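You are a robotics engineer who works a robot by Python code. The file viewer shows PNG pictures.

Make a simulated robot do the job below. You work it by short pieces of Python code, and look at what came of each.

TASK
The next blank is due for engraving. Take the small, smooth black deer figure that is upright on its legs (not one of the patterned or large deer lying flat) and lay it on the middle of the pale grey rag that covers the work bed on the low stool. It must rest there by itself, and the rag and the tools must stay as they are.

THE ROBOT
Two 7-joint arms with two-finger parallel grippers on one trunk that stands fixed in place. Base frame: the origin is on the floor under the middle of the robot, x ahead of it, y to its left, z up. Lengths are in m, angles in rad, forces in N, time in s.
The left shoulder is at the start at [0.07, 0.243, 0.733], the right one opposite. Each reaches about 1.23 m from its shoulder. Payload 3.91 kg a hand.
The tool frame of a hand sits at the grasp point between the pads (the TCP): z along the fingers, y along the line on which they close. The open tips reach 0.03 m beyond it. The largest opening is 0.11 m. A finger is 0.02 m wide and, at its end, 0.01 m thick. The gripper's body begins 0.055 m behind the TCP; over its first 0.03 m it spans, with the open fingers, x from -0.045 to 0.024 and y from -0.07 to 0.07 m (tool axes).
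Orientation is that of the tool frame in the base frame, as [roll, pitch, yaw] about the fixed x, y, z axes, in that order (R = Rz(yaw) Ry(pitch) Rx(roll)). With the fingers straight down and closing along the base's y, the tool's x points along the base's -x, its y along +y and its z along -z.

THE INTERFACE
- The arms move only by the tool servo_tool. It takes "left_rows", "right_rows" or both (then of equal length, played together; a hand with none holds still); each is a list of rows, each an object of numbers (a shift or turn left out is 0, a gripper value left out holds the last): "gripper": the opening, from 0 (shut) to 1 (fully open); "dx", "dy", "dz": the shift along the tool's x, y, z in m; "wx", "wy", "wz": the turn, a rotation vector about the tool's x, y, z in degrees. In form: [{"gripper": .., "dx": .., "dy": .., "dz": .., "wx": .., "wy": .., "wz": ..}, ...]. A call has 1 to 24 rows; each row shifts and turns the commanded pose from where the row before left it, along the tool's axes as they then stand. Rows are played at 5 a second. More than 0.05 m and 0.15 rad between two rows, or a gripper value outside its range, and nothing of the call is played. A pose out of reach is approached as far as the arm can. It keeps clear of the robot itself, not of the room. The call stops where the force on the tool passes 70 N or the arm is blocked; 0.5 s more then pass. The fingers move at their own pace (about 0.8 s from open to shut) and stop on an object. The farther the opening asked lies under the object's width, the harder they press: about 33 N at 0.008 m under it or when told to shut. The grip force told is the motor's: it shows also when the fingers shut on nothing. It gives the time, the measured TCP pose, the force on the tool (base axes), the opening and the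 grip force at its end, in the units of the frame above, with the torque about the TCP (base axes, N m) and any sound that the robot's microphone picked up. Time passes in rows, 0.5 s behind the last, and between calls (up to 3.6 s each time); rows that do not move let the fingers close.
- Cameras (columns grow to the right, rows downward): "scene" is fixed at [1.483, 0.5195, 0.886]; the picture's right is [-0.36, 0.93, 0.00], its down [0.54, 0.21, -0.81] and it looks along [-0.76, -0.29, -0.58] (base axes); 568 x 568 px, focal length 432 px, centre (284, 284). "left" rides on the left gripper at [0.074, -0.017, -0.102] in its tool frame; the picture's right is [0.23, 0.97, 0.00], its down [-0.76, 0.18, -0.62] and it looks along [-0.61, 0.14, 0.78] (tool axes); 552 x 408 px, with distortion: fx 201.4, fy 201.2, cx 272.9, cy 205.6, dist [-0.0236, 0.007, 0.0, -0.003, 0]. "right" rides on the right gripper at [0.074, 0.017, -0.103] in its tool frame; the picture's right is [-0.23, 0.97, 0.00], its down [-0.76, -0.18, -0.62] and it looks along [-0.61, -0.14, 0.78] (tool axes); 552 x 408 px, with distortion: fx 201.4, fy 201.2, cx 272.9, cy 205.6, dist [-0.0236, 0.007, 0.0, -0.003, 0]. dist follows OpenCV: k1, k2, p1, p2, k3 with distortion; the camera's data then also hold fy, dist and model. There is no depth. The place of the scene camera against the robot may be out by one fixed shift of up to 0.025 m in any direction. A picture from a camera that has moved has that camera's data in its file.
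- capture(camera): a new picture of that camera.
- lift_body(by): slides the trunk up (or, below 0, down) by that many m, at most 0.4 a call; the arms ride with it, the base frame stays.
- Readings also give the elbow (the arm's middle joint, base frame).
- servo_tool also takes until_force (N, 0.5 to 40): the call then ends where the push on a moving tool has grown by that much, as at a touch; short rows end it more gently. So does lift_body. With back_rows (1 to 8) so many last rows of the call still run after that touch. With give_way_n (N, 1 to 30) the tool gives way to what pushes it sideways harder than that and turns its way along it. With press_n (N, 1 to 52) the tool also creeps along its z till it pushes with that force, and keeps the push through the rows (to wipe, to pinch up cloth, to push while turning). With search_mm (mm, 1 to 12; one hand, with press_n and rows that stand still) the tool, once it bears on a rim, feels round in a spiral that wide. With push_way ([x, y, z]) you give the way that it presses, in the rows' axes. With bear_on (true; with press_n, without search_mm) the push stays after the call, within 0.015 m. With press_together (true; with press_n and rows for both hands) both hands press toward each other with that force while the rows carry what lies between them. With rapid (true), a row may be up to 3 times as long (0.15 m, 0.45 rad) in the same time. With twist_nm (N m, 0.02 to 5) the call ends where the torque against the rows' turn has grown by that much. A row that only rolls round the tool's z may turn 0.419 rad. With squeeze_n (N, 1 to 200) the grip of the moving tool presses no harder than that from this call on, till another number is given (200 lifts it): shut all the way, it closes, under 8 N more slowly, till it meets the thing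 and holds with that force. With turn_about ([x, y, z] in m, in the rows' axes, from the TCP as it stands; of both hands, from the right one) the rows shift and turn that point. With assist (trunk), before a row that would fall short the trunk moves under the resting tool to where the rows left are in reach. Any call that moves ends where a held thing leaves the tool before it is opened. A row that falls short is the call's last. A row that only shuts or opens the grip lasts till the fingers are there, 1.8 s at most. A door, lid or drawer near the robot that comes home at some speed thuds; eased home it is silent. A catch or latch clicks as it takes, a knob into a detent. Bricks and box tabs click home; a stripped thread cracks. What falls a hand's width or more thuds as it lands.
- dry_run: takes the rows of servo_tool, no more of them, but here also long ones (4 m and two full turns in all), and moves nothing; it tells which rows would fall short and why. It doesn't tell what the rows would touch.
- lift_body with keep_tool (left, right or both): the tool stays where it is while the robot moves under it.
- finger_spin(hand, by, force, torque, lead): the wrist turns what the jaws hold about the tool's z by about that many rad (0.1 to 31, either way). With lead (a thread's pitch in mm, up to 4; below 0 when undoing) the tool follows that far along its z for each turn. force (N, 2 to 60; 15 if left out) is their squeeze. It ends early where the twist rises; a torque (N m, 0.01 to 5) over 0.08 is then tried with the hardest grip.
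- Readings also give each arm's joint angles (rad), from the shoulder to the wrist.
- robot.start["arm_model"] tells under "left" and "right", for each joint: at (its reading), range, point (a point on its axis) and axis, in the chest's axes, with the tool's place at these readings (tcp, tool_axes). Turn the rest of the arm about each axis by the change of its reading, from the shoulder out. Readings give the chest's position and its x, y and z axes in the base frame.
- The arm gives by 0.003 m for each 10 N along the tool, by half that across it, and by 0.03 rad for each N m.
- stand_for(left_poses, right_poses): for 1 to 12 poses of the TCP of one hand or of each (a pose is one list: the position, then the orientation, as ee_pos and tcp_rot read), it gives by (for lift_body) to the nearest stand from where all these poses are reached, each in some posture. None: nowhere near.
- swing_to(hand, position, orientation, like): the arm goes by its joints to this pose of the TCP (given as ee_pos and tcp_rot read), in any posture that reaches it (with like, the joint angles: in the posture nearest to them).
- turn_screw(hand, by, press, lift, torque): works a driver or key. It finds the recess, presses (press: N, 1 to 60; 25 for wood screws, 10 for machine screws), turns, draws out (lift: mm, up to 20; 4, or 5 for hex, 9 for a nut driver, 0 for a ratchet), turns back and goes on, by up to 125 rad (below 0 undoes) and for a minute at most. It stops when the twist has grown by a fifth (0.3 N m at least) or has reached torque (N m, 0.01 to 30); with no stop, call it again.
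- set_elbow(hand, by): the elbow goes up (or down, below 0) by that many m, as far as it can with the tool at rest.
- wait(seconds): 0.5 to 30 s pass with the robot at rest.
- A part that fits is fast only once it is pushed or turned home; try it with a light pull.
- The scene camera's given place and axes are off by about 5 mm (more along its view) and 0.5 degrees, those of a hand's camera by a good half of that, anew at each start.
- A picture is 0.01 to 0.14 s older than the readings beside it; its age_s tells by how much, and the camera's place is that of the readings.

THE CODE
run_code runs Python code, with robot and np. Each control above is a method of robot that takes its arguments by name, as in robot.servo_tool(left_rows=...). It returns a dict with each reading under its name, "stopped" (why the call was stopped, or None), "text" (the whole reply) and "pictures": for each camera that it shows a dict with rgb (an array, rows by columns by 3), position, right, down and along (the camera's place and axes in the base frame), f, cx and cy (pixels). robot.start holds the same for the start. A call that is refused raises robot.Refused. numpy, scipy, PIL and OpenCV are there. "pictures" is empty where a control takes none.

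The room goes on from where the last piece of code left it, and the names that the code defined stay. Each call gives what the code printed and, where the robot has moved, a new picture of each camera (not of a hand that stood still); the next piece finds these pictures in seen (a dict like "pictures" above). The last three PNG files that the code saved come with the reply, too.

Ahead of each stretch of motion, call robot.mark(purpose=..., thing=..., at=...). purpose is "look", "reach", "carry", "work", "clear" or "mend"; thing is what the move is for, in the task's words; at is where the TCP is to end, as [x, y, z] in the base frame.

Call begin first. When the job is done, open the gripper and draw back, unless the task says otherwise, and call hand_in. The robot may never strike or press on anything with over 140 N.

Request:
begin()

```text
The code runs in /workdir/runs/start0.
time: 0.0
left_ee_pos: [0.4046, 0.6855, 0.4854]
left_tcp_rot: [-3.14, -0.002, 3.142]
left_wrist_force: [0.3, 0.0, 0.7]
left_torque: [0.0, 0.05, 0.01]
left_gripper_width: 0.1101
left_gripper_force: 0.0
left_joint angles: [0.639, 2.025, -1.051, 2.168, 1.688, -1.077, 0.218]
left_elbow: [-0.0391, 0.7431, 0.914]
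right_ee_pos: [0.7148, -0.1154, 0.5373]
right_tcp_rot: [-3.139, 0.0, 3.141]
right_wrist_force: [0.6, -0.4, 0.0]
right_torque: [-0.02, -0.02, 0.0]
right_gripper_width: 0.1102
right_gripper_force: 0.1
right_joint angles: [1.068, 0.586, -0.934, 1.934, 1.267, -2.011, 1.143]
right_elbow: [0.49, -0.5173, 0.5262]
trunk travel left (down, up): [-0.178, 0.762]
chest position: [0.0042, 0.0025, 0.7324]
chest axes: [[1.0, -0.0002, -0.0062], [0.0002, 1.0, -0.0029], [0.0062, 0.0029, 1.0]]
at 0 s; pictures: scene, right, left
```

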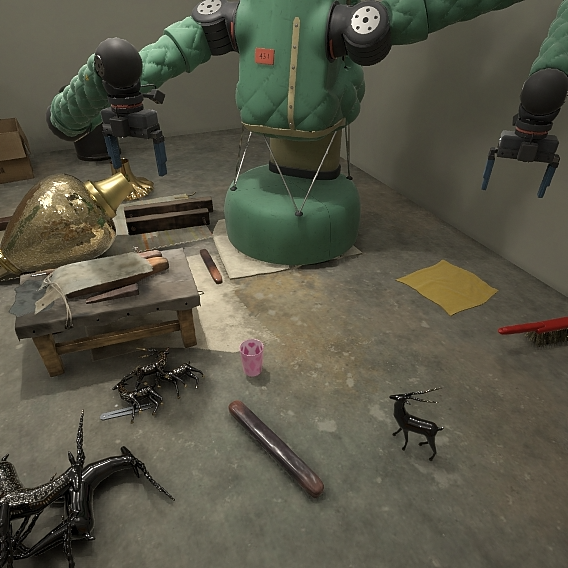

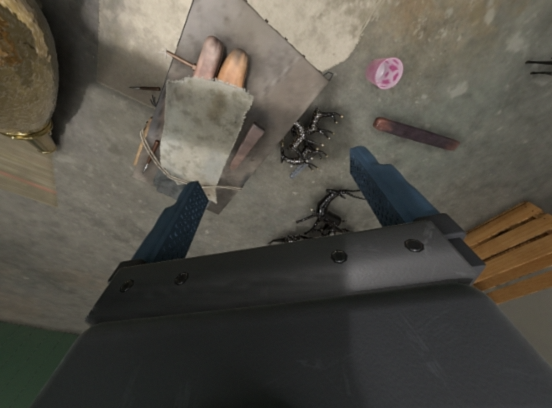

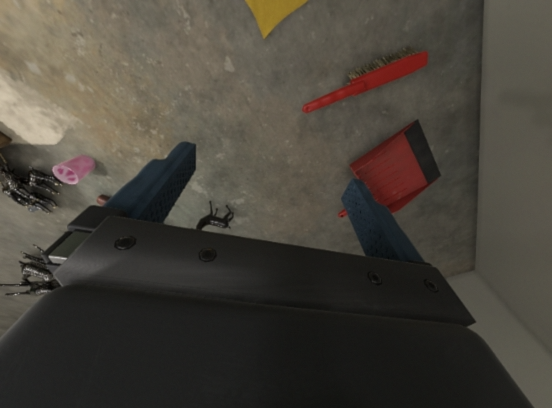

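```python
import cv2, json
from PIL import Image
P=robot.start['pictures']
for k,v in P.items():
    print(k,{a:(b if a!='rgb' else b.shape) for a,b in v.items()})
print({k:v for k,v in robot.start.items() if k not in('pictures',)})
def crop(pic,x0,y0,x1,y1,s,name):
    im=Image.fromarray(pic['rgb'][y0:y1,x0:x1]).resize(((x1-x0)*s,(y1-y0)*s),Image.BICUBIC)
    im.save(name)
crop(P['scene'],370,370,470,480,8,'a.png')
crop(P['scene'],0,220,220,400,5,'b.png')
crop(P['right'],110,0,350,230,4,'c.png')
```

```text
scene {'position': array([1.483 , 0.5195, 0.886 ]), 'right': array([-0.3576,  0.9339,  0.    ]), 'down': array([ 0.5446,  0.2086, -0.8124]), 'along': array([-0.7586, -0.2905, -0.5832]), 'f': 432.5, 'cx': 284.0, 'cy': 284.0, 'age_s': 0.038, 'rgb': (568, 568, 3)}
right {'position': array([ 0.64  , -0.0964,  0.6408]), 'right': array([ 2.283e-01,  9.736e-01, -6.000e-04]), 'down': array([ 0.7616, -0.1783,  0.623 ]), 'along': array([ 0.6065, -0.1427, -0.7822]), 'f': 201.4, 'cx': 272.9, 'cy': 205.6, 'fy': 201.2, 'dist': array([-0.0236,  0.007 ,  0.    , -0.003 ,  0.    ]), 'model': 'radial', 'age_s': 0.039, 'rgb': (408, 552, 3)}
left {'position': array([0.3301, 0.6677, 0.5877]), 'right': array([-0.2265,  0.974 , -0.0017]), 'down': array([0.7629, 0.1786, 0.6213]), 'along': array([ 0.6054,  0.1395, -0.7836]), 'f': 201.4, 'cx': 272.9, 'cy': 205.6, 'fy': 201.2, 'dist': array([-0.0236,  0.007 ,  0.    , -0.003 ,  0.    ]), 'model': 'radial', 'age_s': 0.045, 'rgb': (408, 552, 3)}
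{'stopped': None, 'text': 'time: 0.0\nleft_ee_pos: [0.4046, 0.6855, 0.4854]\nleft_tcp_rot: [-3.14, -0.002, 3.142]\nleft_wrist_force: [0.3, 0.0, 0.7]\nleft_torque: [0.0, 0.05, 0.01]\nleft_gripper_width: 0.1101\nleft_gripper_force: 0.0\nleft_joint angles: [0.639, 2.025, -1.051, 2.168, 1.688, -1.077, 0.218]\nleft_elbow: [-0.0391, 0.7431, 0.914]\nright_ee_pos: [0.7148, -0.1154, 0.5373]\nright_tcp_rot: [-3.139, 0.0, 3.141]\nright_wrist_force: [0.6, -0.4, 0.0]\nright_torque: [-0.02, -0.02, 0.0]\nright_gripper_width: 0.1102\nright_gripper_force: 0.1\nright_joint angles: [1.068, 0.586, -0.934, 1.934, 1.267, -2.011, 1.143]\nright_elbow: [0.49, -0.5173, 0.5262]\ntrunk travel left (down, up): [-0.178, 0.762]\nchest position: [0.0042, 0.0025, 0.7324]\nchest axes: [[1.0, -0.0002, -0.0062], [0.0002, 1.0, -0.0029], [0.0062, 0.0029, 1.0]]', 'time': 0.0, 'left_ee_pos': [0.4046, 0.6855, 0.4854], 'left_tcp_rot': [-3.14, -0.002, 3.142], 'left_wrist_force': [0.3, 0.0, 0.7], 'left_torque': [0.0, 0.05, 0.01], 'left_gripper_width': 0.1101, 'left_gripper_force': 0.0, 'left_joint angles': [0.639, 2.025, -1.051, 2.168, 1.688, -1.077, 0.218], 'left_elbow': [-0.0391, 0.7431, 0.914], 'right_ee_pos': [0.7148, -0.1154, 0.5373], 'right_tcp_rot': [-3.139, 0.0, 3.141], 'right_wrist_force': [0.6, -0.4, 0.0], 'right_torque': [-0.02, -0.02, 0.0], 'right_gripper_width': 0.1102, 'right_gripper_force': 0.1, 'right_joint angles': [1.068, 0.586, -0.934, 1.934, 1.267, -2.011, 1.143], 'right_elbow': [0.49, -0.5173, 0.5262], 'trunk travel left (down, up)': [-0.178, 0.762], 'chest position': [0.0042, 0.0025, 0.7324], 'chest axes': [[1.0, -0.0002, -0.0062], [0.0002, 1.0, -0.0029], [0.0062, 0.0029, 1.0]], 'arm_model': {'left': {'at': [0.63914, 2.02493, -1.05016, 2.16805, 1.68791, -1.07687, 0.21886], 'range': [[-1.15192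, 2.96706], [-0.40143, 2.56563], [-2.56563, 2.56563], [0.03491, 2.51327], [-2.86234, 2.86234], [-2.00713, 2.00713], [-3.00197, 3.00197]], 'point': [[0.0654, 0.1537, 0.0016], [0.0654, 0.2403, 0.0018], [0.0226, 0.386, 0.0591], [-0.0451, 0.7399, 0.1809], [0.103, 0.7452, 0.1106], [0.3965, 0.6809, -0.0473], [0.3971, 0.6812, -0.1023]], 'axis': [[0.0, -1.0, -0.0029], [0.7989, -0.0018, 0.6015], [0.2639, -0.8976, -0.3532], [-0.4242, 0.2208, -0.8782], [-0.8647, 0.1893, 0.4652], [-0.2176, -0.976, -0.0073], [-0.0113, -0.0049, 0.9999]], 'slides': [False, False, False, False, False, False, False], 'tcp': [0.3987, 0.6819, -0.2373], 'tool_axes': [[-0.9999, 0.0005, -0.0113], [0.0004, 1.0, 0.0049], [0.0113, 0.0049, -0.9999]]}, 'right': {'at': [1.06867, 0.58713, -0.9334, 1.93417, 1.26781, -2.01132, 1.14302], 'range': [[-1.15192, 2.96706], [-0.40143, 2.56563], [-2.56563, 2.56563], [0.03491, 2.51327], [-2.86234, 2.86234], [-2.00713, 2.00713], [-3.00197, 3.00197]], 'point': [[0.0655, -0.158, 0.0007], [0.0655, -0.2447, 0.0004], [0.1843, -0.3343, -0.0641], [0.4865, -0.5188, -0.2031], [0.58, -0.398, -0.1434], [0.7057, -0.1193, 0.0041], [0.7063, -0.119, -0.0509]], 'axis': [[0.0, -1.0, -0.0029], [-0.4759, 0.0026, -0.8795], [0.7323, -0.5527, -0.3978], [0.0925, -0.498, 0.8622], [0.3704, 0.821, 0.4345], [0.9098, -0.415, 0.0087], [0.0116, 0.0046, -0.9999]], 'slides': [False, False, False, False, False, False, False], 'tcp': [0.7079, -0.1184, -0.1859], 'tool_axes': [[-0.9999, 0.0002, -0.0116], [0.0001, 1.0, 0.0046], [0.0116, 0.0046, -0.9999]]}}}
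at 0 s; pictures: a.png, b.png, c.png
```

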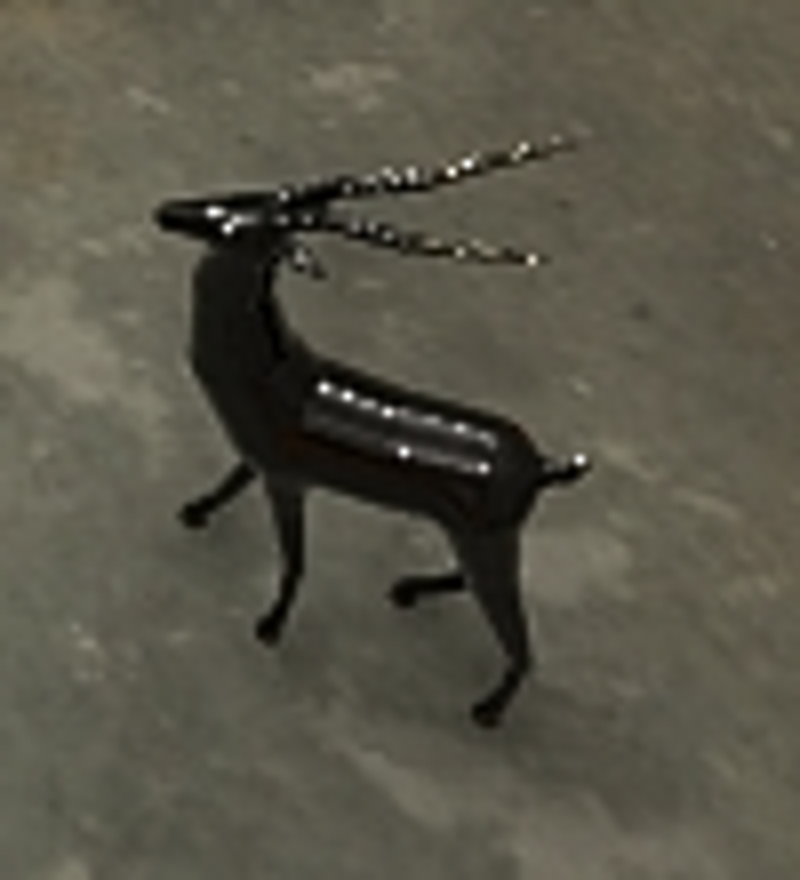

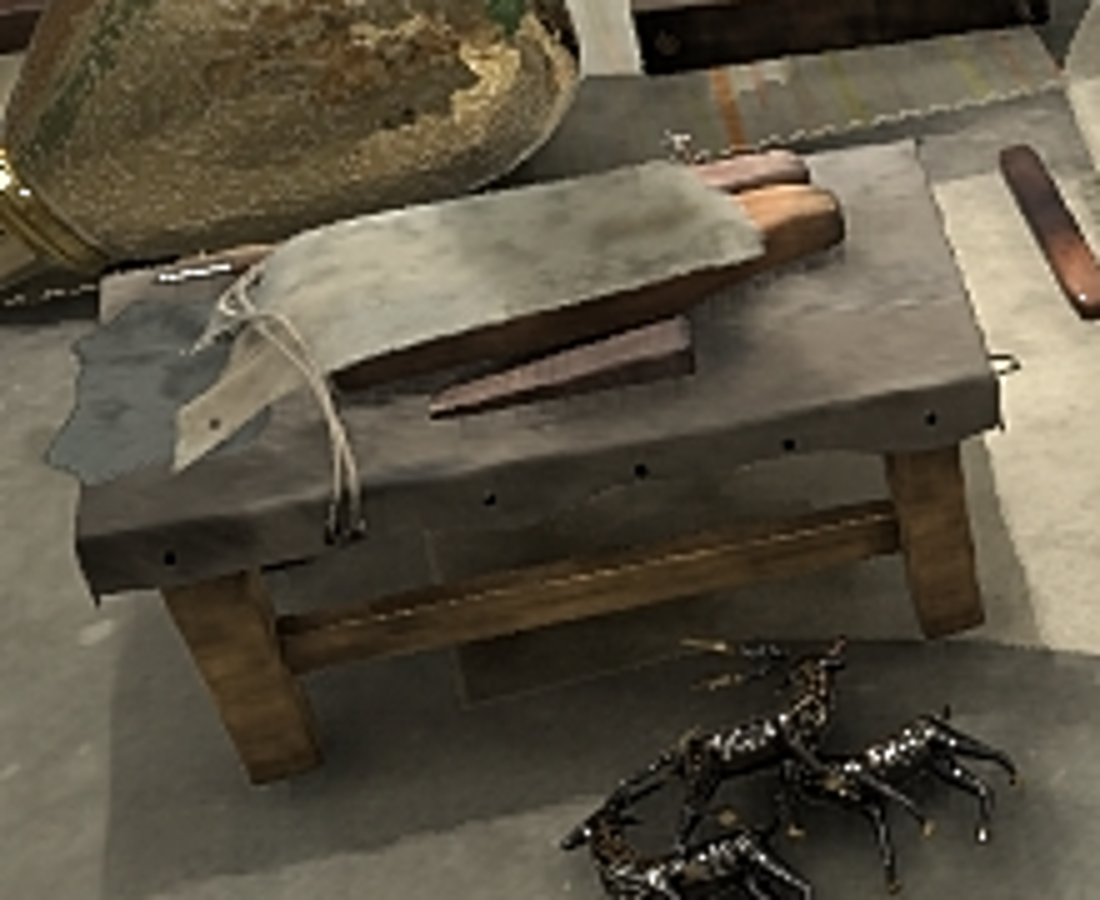

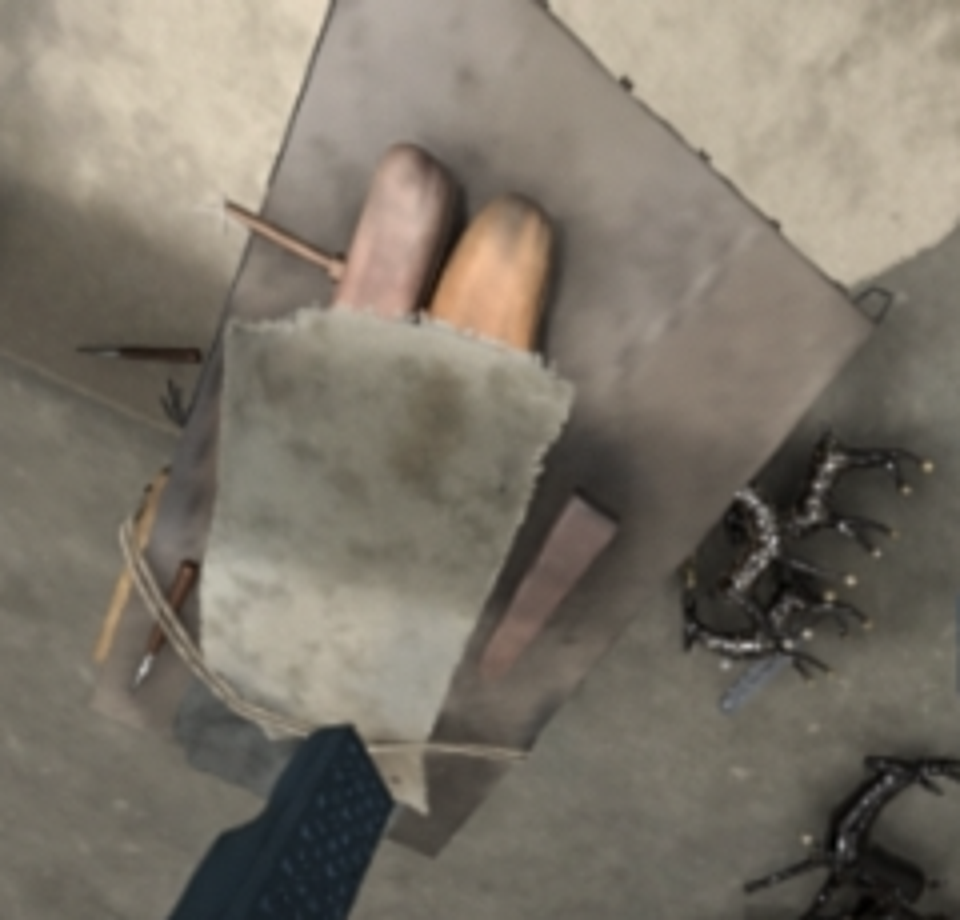

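```python
def ray(pic,u,v):
    if 'dist' in pic:
        K=np.array([[pic['f'],0,pic['cx']],[0,pic['fy'],pic['cy']],[0,0,1]])
        x,y=cv2.undistortPoints(np.array([[[u,v]]],float),K,np.array(pic['dist'],float))[0,0]
    else:
        x=(u-pic['cx'])/pic['f'];y=(v-pic['cy'])/pic['f']
    d=x*np.array(pic['right'])+y*np.array(pic['down'])+np.array(pic['along'])
    return np.array(pic['position']),d/np.linalg.norm(d)
def onz(pic,u,v,z):
    o,d=ray(pic,u,v);return o+d*(z-o[2])/d[2]
def tri(*obs):
    A=np.zeros((3,3));b=np.zeros(3);rs=[]
    for pic,u,v in obs:
        o,d=ray(pic,u,v);M=np.eye(3)-np.outer(d,d);A+=M;b+=M@o;rs.append((M,o))
    p=np.linalg.solve(A,b)
    return p.round(4),[round(float(np.linalg.norm(M@(p-o))),4) for M,o in rs]
def proj(pic,p):
    q=np.array(p,float)-np.array(pic['position'])
    c=np.array([q@pic['right'],q@pic['down'],q@pic['along']])
    if 'dist' in pic:
        K=np.array([[pic['f'],0,pic['cx']],[0,pic['fy'],pic['cy']],[0,0,1]])
        return cv2.projectPoints(c[None],np.zeros(3),np.zeros(3),K,np.array(pic['dist'],float))[0][0,0]
    return np.array([pic['cx']+pic['f']*c[0]/c[2],pic['cy']+pic['f']*c[1]/c[2]])
S,R0,L0=P['scene'],P['right'],P['left']
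sa=lambda x,y:(370+x/8,370+y/8)
sb=lambda x,y:(x/5,220+y/5)
rc=lambda x,y:(110+x/4,y/4)
for n,p in dict(FR=(193,520),FL=(268,636),HR=(402,598),HL=(487,718)).items():
    print(n,onz(S,*sa(*p),0.002).round(4))
print('stool corner near-left',tri((S,*sb(995,372)),(R0,*rc(876,325))))
print('stool corner near-right',tri((S,*sb(78,545)),(R0,*rc(436,857))))
print('stool corner far-right',tri((S,*sb(102,275)),(R0,*rc(92,705))))
print('rag corner 1',tri((S,*sb(765,250)),(R0,*rc(573,388))))
print('rag corner 2',tri((S,*sb(665,160)),(R0,*rc(230,322))))
print('rag tip',tri((S,*sb(175,472)),(R0,*rc(427,815))))
print('wedge',tri((S,*sb(690,345)),(R0,*rc(618,527))),tri((S,*sb(683,316)),(R0,*rc(578,495))))
print('string',tri((S,*sb(345,500)),(R0,*rc(527,755))))
print('cup top',tri((S,252.5,346),(R0,389,73),(L0,66,174)))
crop(P['left'],180,180,260,250,12,'a.png')
crop(P['right'],492,40,552,100,12,'b.png')
crop(P['scene'],0,150,300,450,4,'c.png')
```

```text
FR [0.8104 0.54   0.002 ]
FL [0.8413 0.5663 0.002 ]
HR [0.815  0.6006 0.002 ]
HL [0.8454 0.6273 0.002 ]
stool corner near-left (array([ 0.7154, -0.0086,  0.2033]), [0.0042, 0.0042])
stool corner near-right (array([ 0.9874, -0.3466,  0.1953]), [0.0076, 0.0076])
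stool corner far-right (array([ 0.816 , -0.5132,  0.1976]), [0.0102, 0.0102])
rag corner 1 (array([ 0.7041, -0.1509,  0.2379]), [0.0047, 0.0047])
rag corner 2 (array([ 0.6398, -0.2793,  0.2317]), [0.0067, 0.0067])
rag tip (array([ 0.9397, -0.3302,  0.2086]), [0.0074, 0.0074])
wedge (array([ 0.7745, -0.1498,  0.2226]), [0.0058, 0.0058]) (array([ 0.755 , -0.1664,  0.2235]), [0.0072, 0.0072])
string (array([ 0.9157, -0.2515,  0.1966]), [0.0076, 0.0076])
cup top (array([0.7423, 0.1528, 0.0904]), [0.0064, 0.0042, 0.0061])
at 0 s; pictures: a.png, b.png, c.png
```

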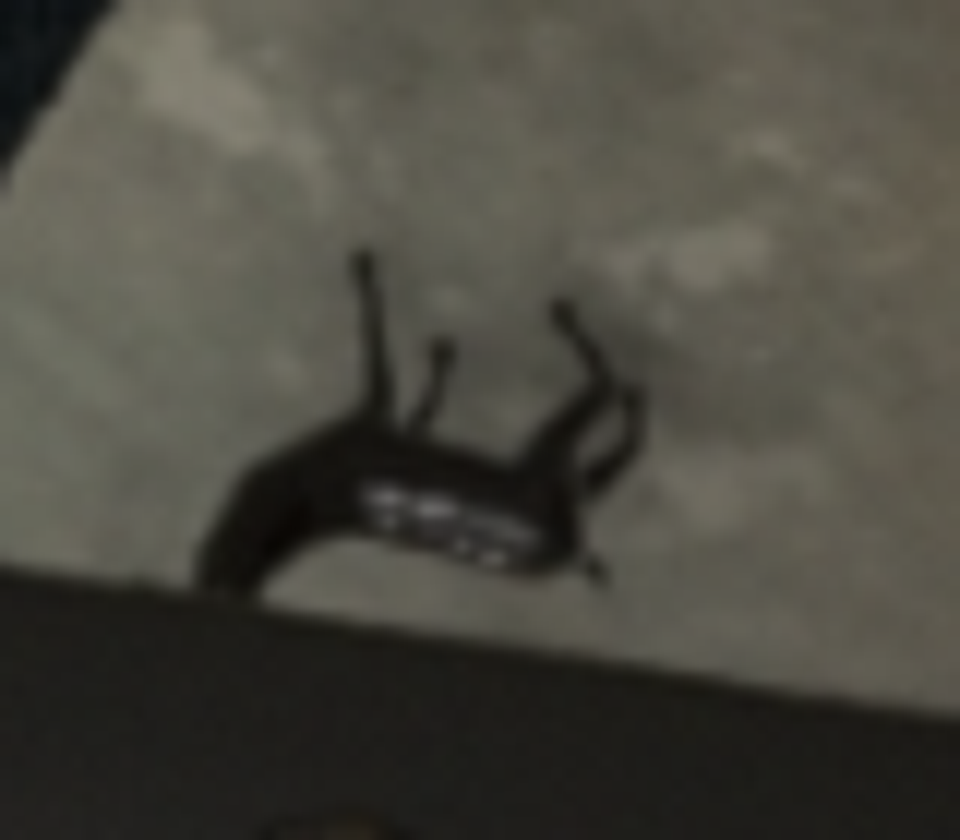

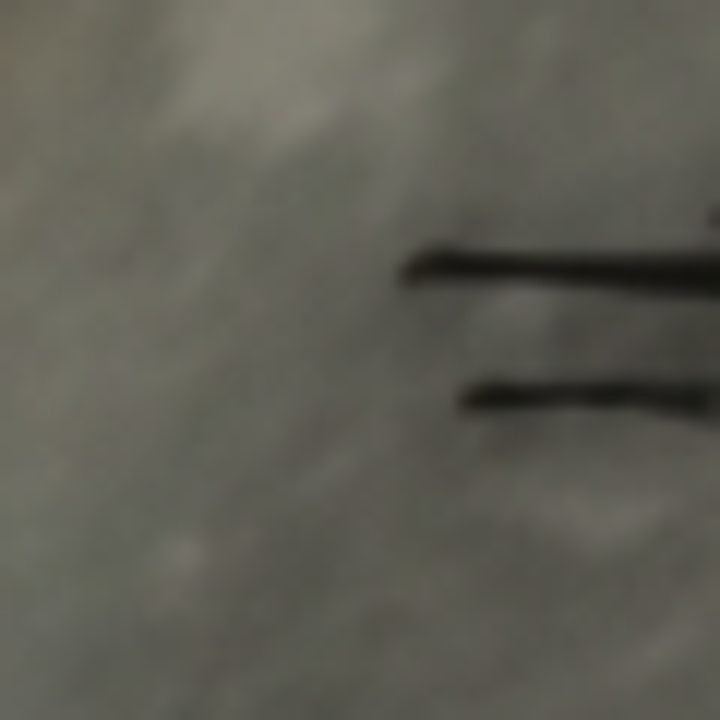

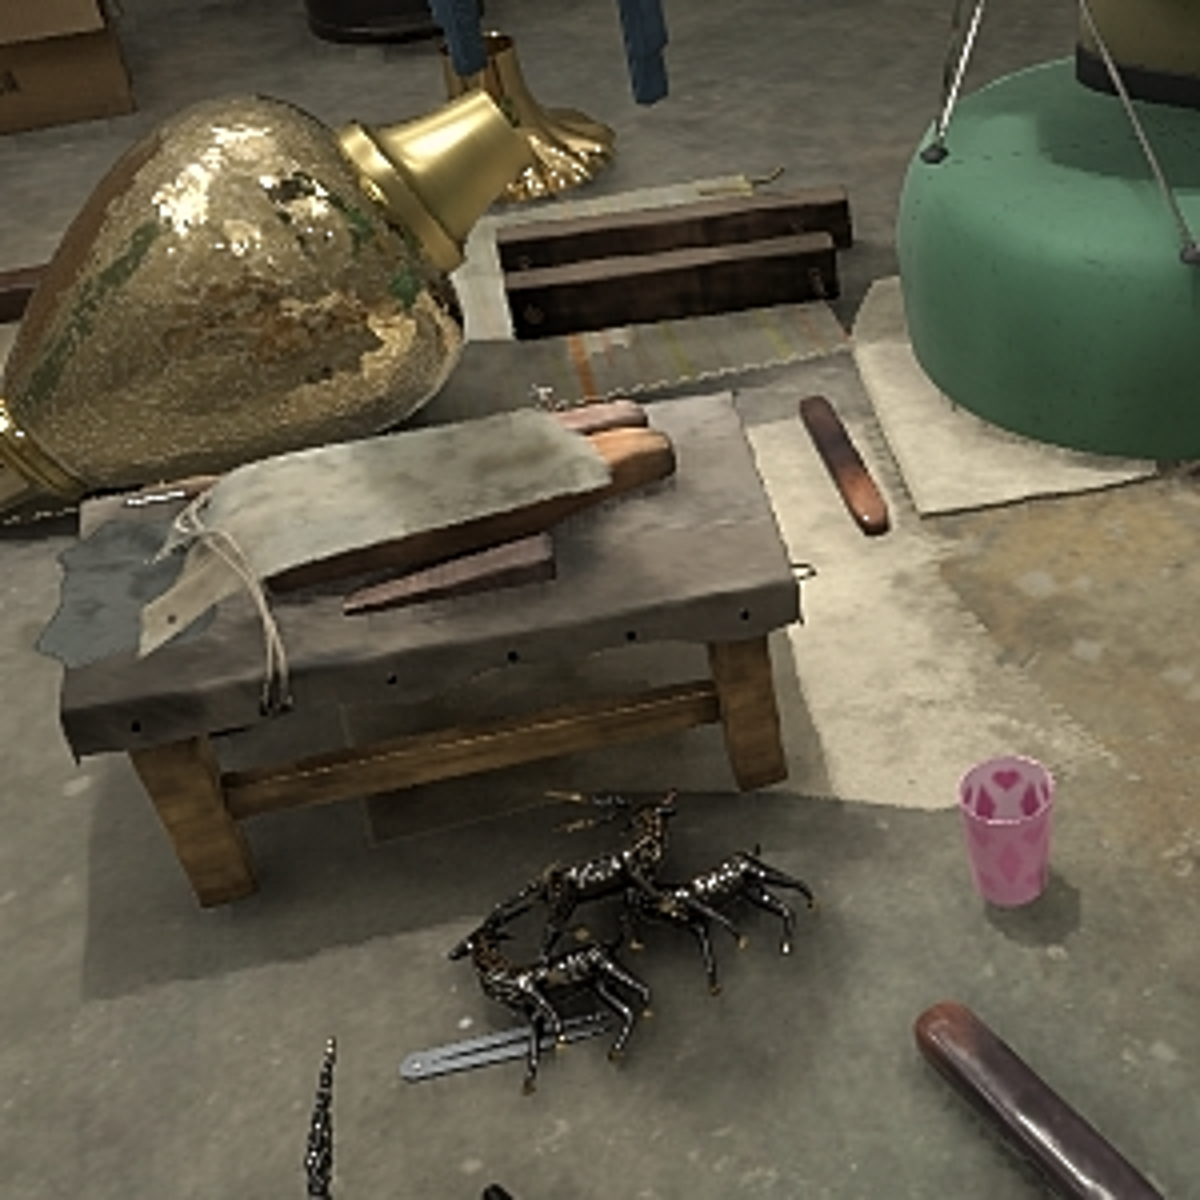

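```python
la=lambda x,y:(180+x/12,180+y/12)
rb=lambda x,y:(492+x/12,40+y/12)
for n,p in dict(FR=(363,260),FL=(441,350),HR=(561,310),HL=(631,395)).items():
    print(n,onz(L0,*la(*p),0.002).round(4))
print(onz(R0,*rb(425,268),0.002),onz(R0,*rb(480,398),0.002))
print('tail',tri((S,*sa(585,462)),(L0,*la(603,578))))
from scipy.spatial.transform import Rotation as Rot
def T(r,h): return np.array(r[h+'_ee_pos']),Rot.from_euler('xyz',r[h+'_tcp_rot']).as_matrix()
from PIL import ImageDraw
def cropm(pic,x0,y0,x1,y1,s,name,pts=(),lines=(),gam=1):
    a=pic['rgb'][y0:y1,x0:x1]
    if gam!=1: a=(255*(a/255.)**gam).astype(np.uint8)
    im=Image.fromarray(a).resize(((x1-x0)*s,(y1-y0)*s),Image.BICUBIC)
    d=ImageDraw.Draw(im)
    f=lambda p:tuple((proj(pic,p)-[x0,y0])*s)
    for p in pts:
        u,v=f(p); d.ellipse([u-3,v-3,u+3,v+3],outline='red')
    for l in lines: d.line([f(p) for p in l],fill='yellow')
    im.save(name)
def tips(r,h):
    p,R=T(r,h);w=r[h+'_gripper_width']/2
    return [p+R@np.array([x,sg*(w+t),0.03]) for sg in(-1,1) for x in(-.01,.01) for t in(0,.01)]
cropm(S,90,100,190,190,10,'a.png',tips(robot.start,'right'))
cropm(S,468,120,568,210,10,'b.png',tips(robot.start,'left'))
cropm(L0,100,100,450,280,3,'c.png',tips(robot.start,'left'))
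```

```text
FR [0.8169 0.5448 0.002 ]
FL [0.8475 0.5701 0.002 ]
HR [0.8227 0.6054 0.002 ]
HL [0.8525 0.6301 0.002 ]
[0.81932505 0.55207327 0.002     ] [0.84955758 0.5775593  0.002     ]
tail (array([0.8321, 0.634 , 0.1026]), [0.0021, 0.0021])
at 0 s; pictures: a.png, b.png, c.png
```

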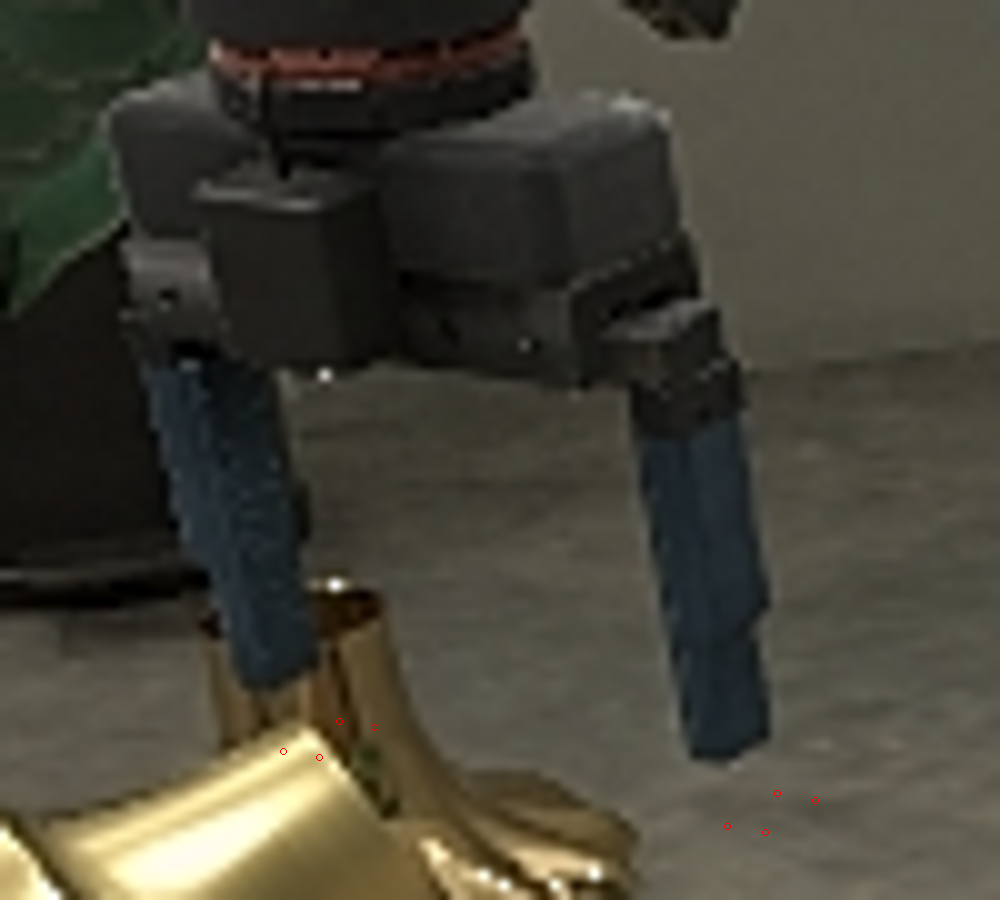

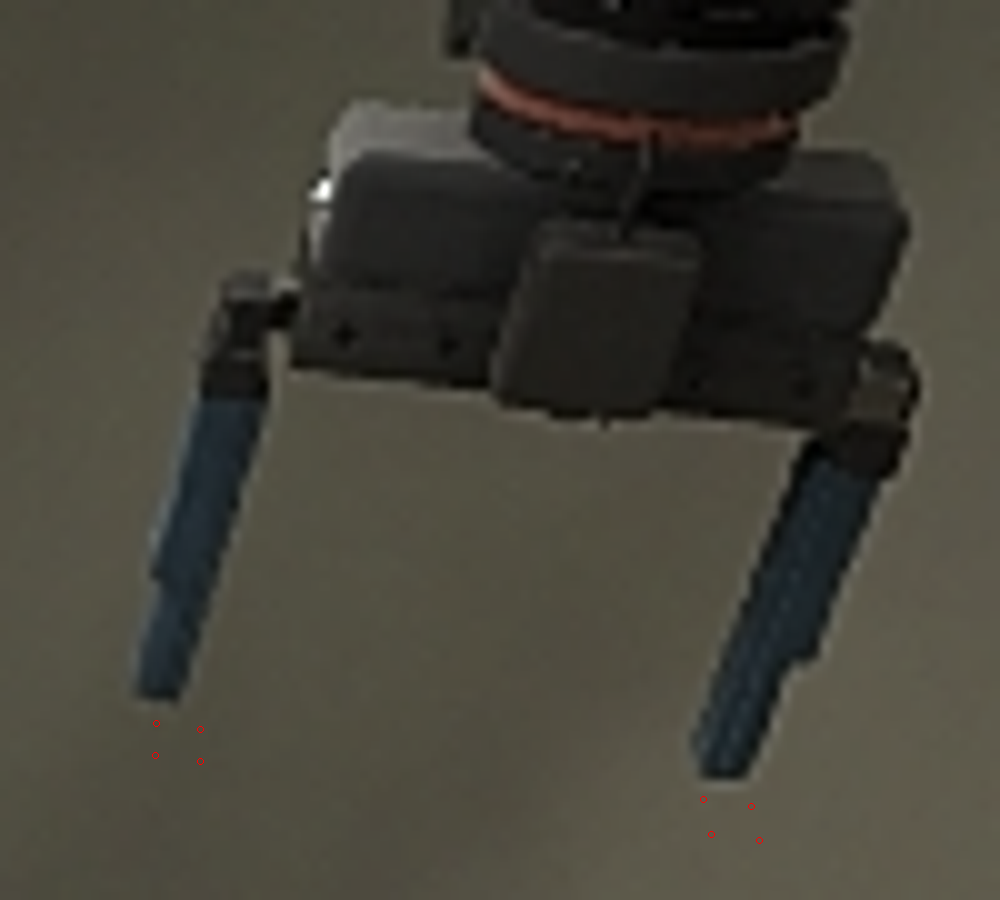

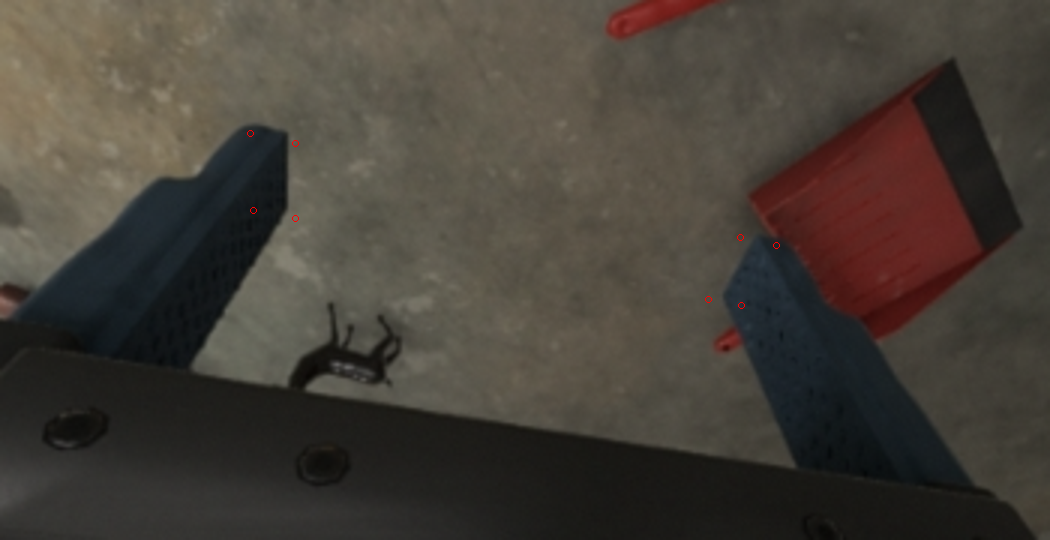

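```python
from scipy.optimize import least_squares
def adj(pic,d):
    q=dict(pic);Rm=Rot.from_rotvec(d[3:]).as_matrix()
    q['position']=np.array(pic['position'])+d[:3]
    for k in('right','down','along'): q[k]=Rm@np.array(pic[k])
    return q
tr=np.array(tips(robot.start,'right'));tl=np.array(tips(robot.start,'left'))
known=[(tr[:4].mean(0),(90+27.7,100+67.0)),(tr[4:].mean(0),(90+72.9,100+74.2)),(tl[:4].mean(0),(468+16.0,120+68.5)),(tl[4:].mean(0),(468+72.3,120+76.0))]
pts={'FR':{'S':sa(193,518),'L':la(363,260),'R':rb(430,268),'z':0.003},
'FL':{'S':sa(268,633),'L':la(441,350),'R':rb(485,398),'z':0.003},
'HR':{'S':sa(402,596),'L':la(561,310),'z':0.003},
'HL':{'S':sa(487,716),'L':la(631,395),'z':0.003},
'tail':{'S':sa(585,462),'L':la(603,578)},
's1':{'S':sb(995,372),'R':rc(876,325)},'s2':{'S':sb(78,545),'R':rc(436,857)},'s3':{'S':sb(102,275),'R':rc(92,705)},
'r1':{'S':sb(765,250),'R':rc(573,388)},'r2':{'S':sb(665,160),'R':rc(230,322)},'r3':{'S':sb(175,472),'R':rc(427,815)},
'w1':{'S':sb(690,345),'R':rc(618,527)},'w2':{'S':sb(683,316),'R':rc(578,495)},
'cup':{'S':(252,346.5),'R':(389,73),'L':(66,174)},
'brush':{'S':(499,330.5),'L':(303,108.5)},
'yel':{'S':(450,315),'L':(264.5,39),'z':0.002}}
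names=list(pts);cams={'S':S,'L':L0,'R':R0}
x0=np.concatenate([np.zeros(18)]+[tri(*[(cams[c],*pts[n][c]) for c in 'SLR' if c in pts[n]])[0] for n in names])
def res(x):
    C={c:adj(cams[c],x[6*i:6*i+6]) for i,c in enumerate('SLR')}
    r=[x[:3]/0.015,x[3:6]/0.008,x[6:9]/0.003,x[9:12]/0.005,x[12:15]/0.003,x[15:18]/0.005]
    for p,uv in known: r.append((proj(C['S'],p+[0,0,0.001])-uv)/0.7)
    for j,n in enumerate(names):
        p=x[18+3*j:21+3*j]
        for c in 'SLR':
            if c in pts[n]: r.append((proj(C[c],p)-pts[n][c])/0.7)
        if 'z' in pts[n]: r.append([(p[2]-pts[n]['z'])/0.002])
    return np.concatenate(r)
sol=least_squares(res,x0,loss='soft_l1');x=sol.x
print(x[:18].reshape(3,6).round(4),sol.cost)
for j,n in enumerate(names): print(n,x[18+3*j:21+3*j].round(4))
dS,dL,dR=x[:6],x[6:12],x[12:18]
Sc,Lc,Rc=adj(S,dS),adj(L0,dL),adj(R0,dR)
H=x[18:30].reshape(4,3);c0=H.mean(0)
fw=(H[0]+H[1]-H[2]-H[3]);fw[2]=0;fw/=np.linalg.norm(fw);lat=np.cross([0,0,1],fw)
print(c0,fw,lat)
def onpl(pic,u,v,p0,n):
    o,d=ray(pic,u,v);return o+d*((p0-o)@n)/(d@n)
for n,p in dict(nose=(155,215),head=(250,215),neck=(235,310),chest=(235,430),mid=(390,447),rump=(540,465),tail=(585,462),antl=(562,202)).items():
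    q=onpl(Sc,*sa(*p),c0,lat);print(n,q.round(4),((q-c0)@fw).round(4))
for n,p in dict(neck=(235,570),mid=(450,502),rump=(580,530),tail=(603,578)).items():
    q=onpl(Lc,*la(*p),c0,lat);print('L',n,q.round(4),((q-c0)@fw).round(4))
# top-down views of the rag
def ortho(pic,z,xr,yr,res=0.0005):
    xs=np.arange(xr[1],xr[0],-res);ys=np.arange(yr[1],yr[0],-res)
    X,Y=np.meshgrid(xs,ys,indexing='ij');Q=np.stack([X,Y,np.full_like(X,z)],-1)-pic['position']
    a=Q@pic['right']/(Q@pic['along']);b=Q@pic['down']/(Q@pic['along'])
    if 'dist' in pic:
        k1,k2,p1,p2,k3=pic['dist'];r2=a*a+b*b;f=1+k1*r2+k2*r2*r2
        a,b=a*f+2*p1*a*b+p2*(r2+2*a*a),b*f+p1*(r2+2*b*b)+2*p2*a*b
    u=pic['cx']+pic['f']*a-.5;v=pic['cy']+pic.get('fy',pic['f'])*b-.5
    im=Image.fromarray(cv2.remap(pic['rgb'],u.astype('f'),v.astype('f'),cv2.INTER_CUBIC));d=ImageDraw.Draw(im)
    for gx in np.arange(np.ceil(xr[0]*20)/20,xr[1],.05):
        r=(xr[1]-gx)/res;d.line([(0,r),(len(ys),r)],fill=(255,255,0));d.text((2,r),'%.2f'%gx)
    for gy in np.arange(np.ceil(yr[0]*20)/20,yr[1],.05):
        c=(yr[1]-gy)/res;d.line([(c,0),(c,len(xs))],fill=(255,255,0));d.text((c+2,2),'%.2f'%gy)
    return im
ortho(Sc,0.235,(0.56,1.0),(-0.52,-0.08)).save('a.png');ortho(Rc,0.235,(0.56,1.0),(-0.52,-0.08)).save('b.png')
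```

```text
[[-0.0033  0.0018 -0.011   0.0046 -0.0028 -0.0031]
 [ 0.0008 -0.0006 -0.0001 -0.0002 -0.0008  0.0063]
 [-0.0004  0.0002 -0.0017 -0.002   0.0006 -0.002 ]] 17.911119414074353
FR [0.819  0.5475 0.0029]
FL [0.8492 0.5731 0.0028]
HR [0.8238 0.6073 0.003 ]
HL [0.8537 0.6332 0.003 ]
tail [0.8381 0.6381 0.0989]
s1 [ 0.7148 -0.0035  0.188 ]
s2 [ 0.9864 -0.3445  0.1848]
s3 [ 0.8138 -0.5125  0.1859]
r1 [ 0.7026 -0.1491  0.2218]
r2 [ 0.6415 -0.2942  0.2117]
r3 [ 0.9389 -0.3282  0.1976]
w1 [ 0.7741 -0.1473  0.2082]
w2 [ 0.7539 -0.164   0.2085]
cup [0.7459 0.1566 0.0843]
brush [0.427  0.7639 0.0668]
yel [0.3201 0.6437 0.002 ]
[0.83640898 0.59027894 0.0029305 ] [-0.07739655 -0.99700039  0.        ] [ 0.99700039 -0.07739655  0.        ]
nose [0.8309 0.5188 0.1375] 0.0717
head [0.8327 0.5422 0.1497] 0.0482
neck [0.8328 0.5443 0.1119] 0.0461
chest [0.8334 0.5519 0.0643] 0.0385
mid [0.8365 0.5913 0.08  ] -0.001
rump [0.8393 0.6278 0.0939] -0.0376
tail [0.8401 0.6377 0.1012] -0.0476
antl [0.8382 0.613  0.1916] -0.0228
L neck [0.8328 0.5432 0.1235] 0.0472
L mid [0.8365 0.5914 0.0807] -0.0012
L rump [0.8394 0.6287 0.0802] -0.0385
L tail [0.8401 0.6382 0.0968] -0.0481
at 0 s; pictures: a.png, b.png
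```

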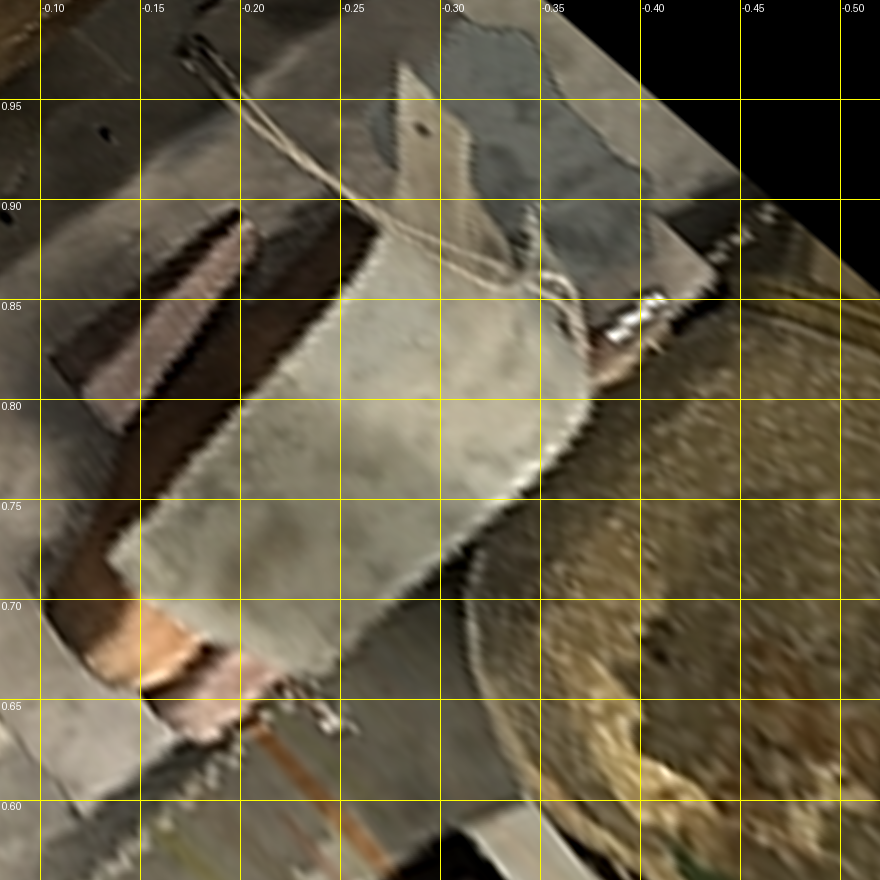

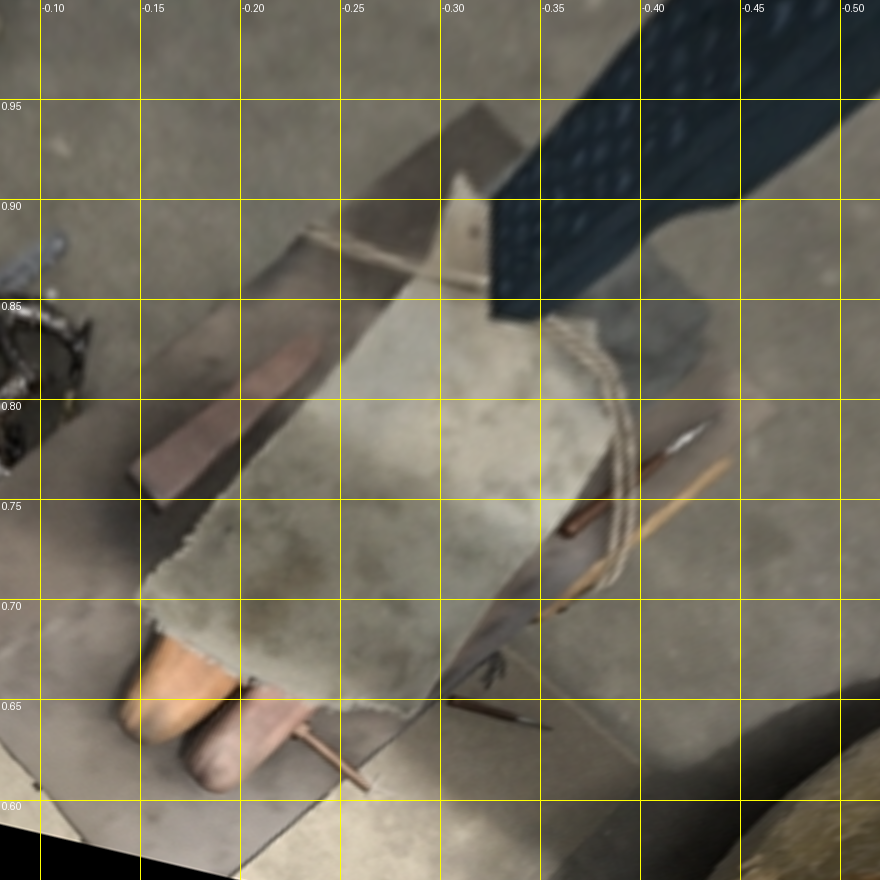

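```python
def planeview(pic,p0,ex,ey,xr,yr,res=0.0003,grid=0.02,gam=0.7):
    xs=np.arange(xr[0],xr[1],res);ys=np.arange(yr[1],yr[0],-res)
    Y,X=np.meshgrid(ys,xs,indexing='ij');Q=np.array(p0)+X[...,None]*np.array(ex)+Y[...,None]*np.array(ey)-pic['position']
    a=Q@pic['right']/(Q@pic['along']);b=Q@pic['down']/(Q@pic['along'])
    if 'dist' in pic:
        k1,k2,p1,p2,k3=pic['dist'];r2=a*a+b*b;f=1+k1*r2+k2*r2*r2
        a,b=a*f+2*p1*a*b+p2*(r2+2*a*a),b*f+p1*(r2+2*b*b)+2*p2*a*b
    u=pic['cx']+pic['f']*a-.5;v=pic['cy']+pic.get('fy',pic['f'])*b-.5
    rgb=(255*(pic['rgb']/255.)**gam).astype(np.uint8)
    im=Image.fromarray(cv2.remap(rgb,u.astype('f'),v.astype('f'),cv2.INTER_CUBIC));d=ImageDraw.Draw(im,'RGBA')
    for g in np.arange(np.ceil(xr[0]/grid)*grid,xr[1],grid):
        c=(g-xr[0])/res;d.line([(c,0),(c,len(ys))],fill=(255,255,0,90));d.text((c+2,2),'%.2f'%g)
    for g in np.arange(np.ceil(yr[0]/grid)*grid,yr[1],grid):
        r=(yr[1]-g)/res;d.line([(0,r),(len(xs),r)],fill=(255,255,0,90));d.text((2,r),'%.2f'%g)
    return im
def side(*ims):
    o=Image.new('RGB',(sum(i.width for i in ims),max(i.height for i in ims)));x=0
    for i in ims:o.paste(i,(x,0));x+=i.width
    return o
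cf=c0*[1,1,0];Z=np.array([0,0,1.])
side(*[planeview(p,cf,fw,Z,(-.08,.09),(-.03,.22)) for p in(Sc,Lc)]).save('a.png')
side(*[planeview(p,[0,0,.222],[0,-1,0],[1,0,0],(.1,.48),(.58,.98),res=.0006,grid=.05,gam=1) for p in(Sc,Rc)]).save('b.png')
AM=robot.start['arm_model']
def fk(h,q,chest=None):
    m=AM[h];Rm=np.eye(3);t=np.zeros(3);ps=[]
    for i in range(7):
        a=np.array(m['axis'][i]);a=a/np.linalg.norm(a);p=np.array(m['point'][i]);ps.append(Rm@p+t)
        Ri=Rot.from_rotvec(a*(q[i]-m['at'][i])).as_matrix()
        t=Rm@(p-Ri@p)+t;Rm=Rm@Ri
    C=np.array(robot.start['chest axes']).T;cp=np.array(robot.start['chest position'] if chest is None else chest)
    return C@(Rm@np.array(m['tcp'])+t)+cp,C@Rm@np.array(m['tool_axes']).T,np.array(ps)@C.T+cp
print(fk('left',AM['left']['at']))
def ik(h,p,Rm,q0,w=0.01):
    rg=np.array(AM[h]['range']);q0=np.clip(q0,rg[:,0]+1e-3,rg[:,1]-1e-3)
    def f(q):
        a,B,_=fk(h,q);return np.concatenate([(a-p)*3,Rot.from_matrix(B@Rm.T).as_rotvec(),w*(q-q0)])
    s=least_squares(f,q0,bounds=(rg[:,0],rg[:,1]));return s.x,np.linalg.norm(s.fun[:6])
def frame(y,z):
    z=np.array(z,float);z/=np.linalg.norm(z);y=np.array(y,float);y=y-z*(y@z);y/=np.linalg.norm(y);return np.stack([np.cross(y,z),y,z],1)
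def rows_from(p,Rm,poses,grips=None):
    rows=[]
    for i,(q,Q) in enumerate(poses):
        d=Rm.T@(q-p);w=np.degrees(Rot.from_matrix(Rm.T@Q).as_rotvec())
        r=dict(zip(('dx','dy','dz','wx','wy','wz'),map(float,[*d,*w])))
        if grips is not None and grips[i] is not None:r['gripper']=float(grips[i])
        rows.append(r);p,Rm=q,Q
    return rows
pl,Rl=T(robot.start,'left')
for sg in(1,-1):
    a=np.radians(8);Rg=frame(sg*Z,lat*np.cos(a)-Z*np.sin(a));pg=cf+[0,0,.08]-Rg[:,2]*.02
    Rp=frame(sg*np.array([.72,-.69,0]),-Z);pp=np.array([.76,-.28,.26])
    way=[(pg-Rg[:,2]*.09,Rg),(pg,Rg),(pg+[0,0,.1],Rg),(pp+[0,0,.1],Rp),(pp,Rp)]
    print(sg,robot.dry_run(left_rows=rows_from(pl,Rl,way))['text'])
    q=np.array(AM['left']['at']);p,Rm=pl,Rl
    for p1,R1 in way:
        rv=Rot.from_matrix(Rm.T@R1).as_rotvec();em=0
        for s in np.linspace(0,1,16)[1:]:
            q,e=ik('left',p+(p1-p)*s,Rm@Rot.from_rotvec(rv*s).as_matrix(),q);em=max(em,e)
        print(np.degrees(np.linalg.norm(rv)).round(),q.round(2),round(em,4),fk('left',q)[2][[3,5]].round(2).tolist());p,Rm=p1,R1
```

```text
(array([0.40156512, 0.68363209, 0.49065055]), array([[-9.99969960e-01,  6.30380000e-04,  5.10160000e-03],
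       [ 6.67210000e-04,  1.00001413e+00,  1.99803000e-03],
       [-5.10207000e-03,  1.99752000e-03, -9.99984270e-01]]), array([[ 0.06964066,  0.15619156,  0.73314879],
       [ 0.06965922,  0.24279214,  0.73309765],
       [ 0.02724362,  0.38866687,  0.79024048],
       [-0.03963044,  0.74293363,  0.91143391],
       [ 0.10803476,  0.74800014,  0.84020032],
       [ 0.40054292,  0.68318353,  0.68066709],
       [ 0.40080198,  0.68332391,  0.6256625 ]]))
1 left hand would fall short: row 4, 5 (row 4: the arm would meet the other arm; short by 0.25 m and 0.436 rad; another posture of the arm reaches the last pose; with assist the robot looks for a place from which the rows are in reach)
118.0 [ 0.49  1.09 -1.32  1.36 -1.5  -0.7   1.25] 0.0001 [[0.21, 0.7, 0.49], [0.54, 0.61, 0.12]]
0.0 [ 0.6   0.95 -1.33  1.15 -1.58 -0.62  1.35] 0.0 [[0.27, 0.66, 0.45], [0.63, 0.61, 0.11]]
0.0 [ 0.62  1.09 -1.27  1.38 -1.39 -0.54  1.15] 0.0 [[0.24, 0.71, 0.51], [0.63, 0.61, 0.21]]
89.0 [ 1.47 -0.05 -1.8   1.26  1.54 -1.33 -1.01] 0.0002 [[0.6, 0.18, 0.67], [0.76, -0.28, 0.55]]
0.0 [ 1.37 -0.08 -1.86  1.16  1.48 -1.24 -1.05] 0.0 [[0.59, 0.16, 0.61], [0.76, -0.28, 0.45]]
-1 left hand would fall short: row 1, 2, 3, 4, 5 (row 1: joint 5 at its end (1 is at the shoulder); short by 0.219 m and 0.838 rad; another posture of the arm reaches the last pose; with assist the robot looks for a place from which the rows are in reach)
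113.0 [-0.08  0.57  0.    1.36  2.67 -0.23 -0.55] 0.0027 [[0.07, 0.54, 0.28], [0.54, 0.61, 0.12]]
0.0 [ 0.13  0.53 -0.08  1.15  2.64 -0.26 -0.56] 0.0 [[0.17, 0.52, 0.27], [0.63, 0.61, 0.11]]
0.0 [ 0.08  0.7  -0.17  1.39  2.7  -0.07 -0.42] 0.0 [[0.14, 0.59, 0.32], [0.63, 0.61, 0.21]]
89.0 [ 1.69 -0.14 -2.13  1.26  1.89 -1.08  2.09] 0.4393 [[0.6, 0.14, 0.78], [0.76, -0.28, 0.55]]
0.0 [ 1.56 -0.18 -2.19  1.16  1.84 -1.01  2.07] 0.0 [[0.6, 0.12, 0.71], [0.76, -0.28, 0.45]]
at 0 s; pictures: scene, a.png, b.png
```

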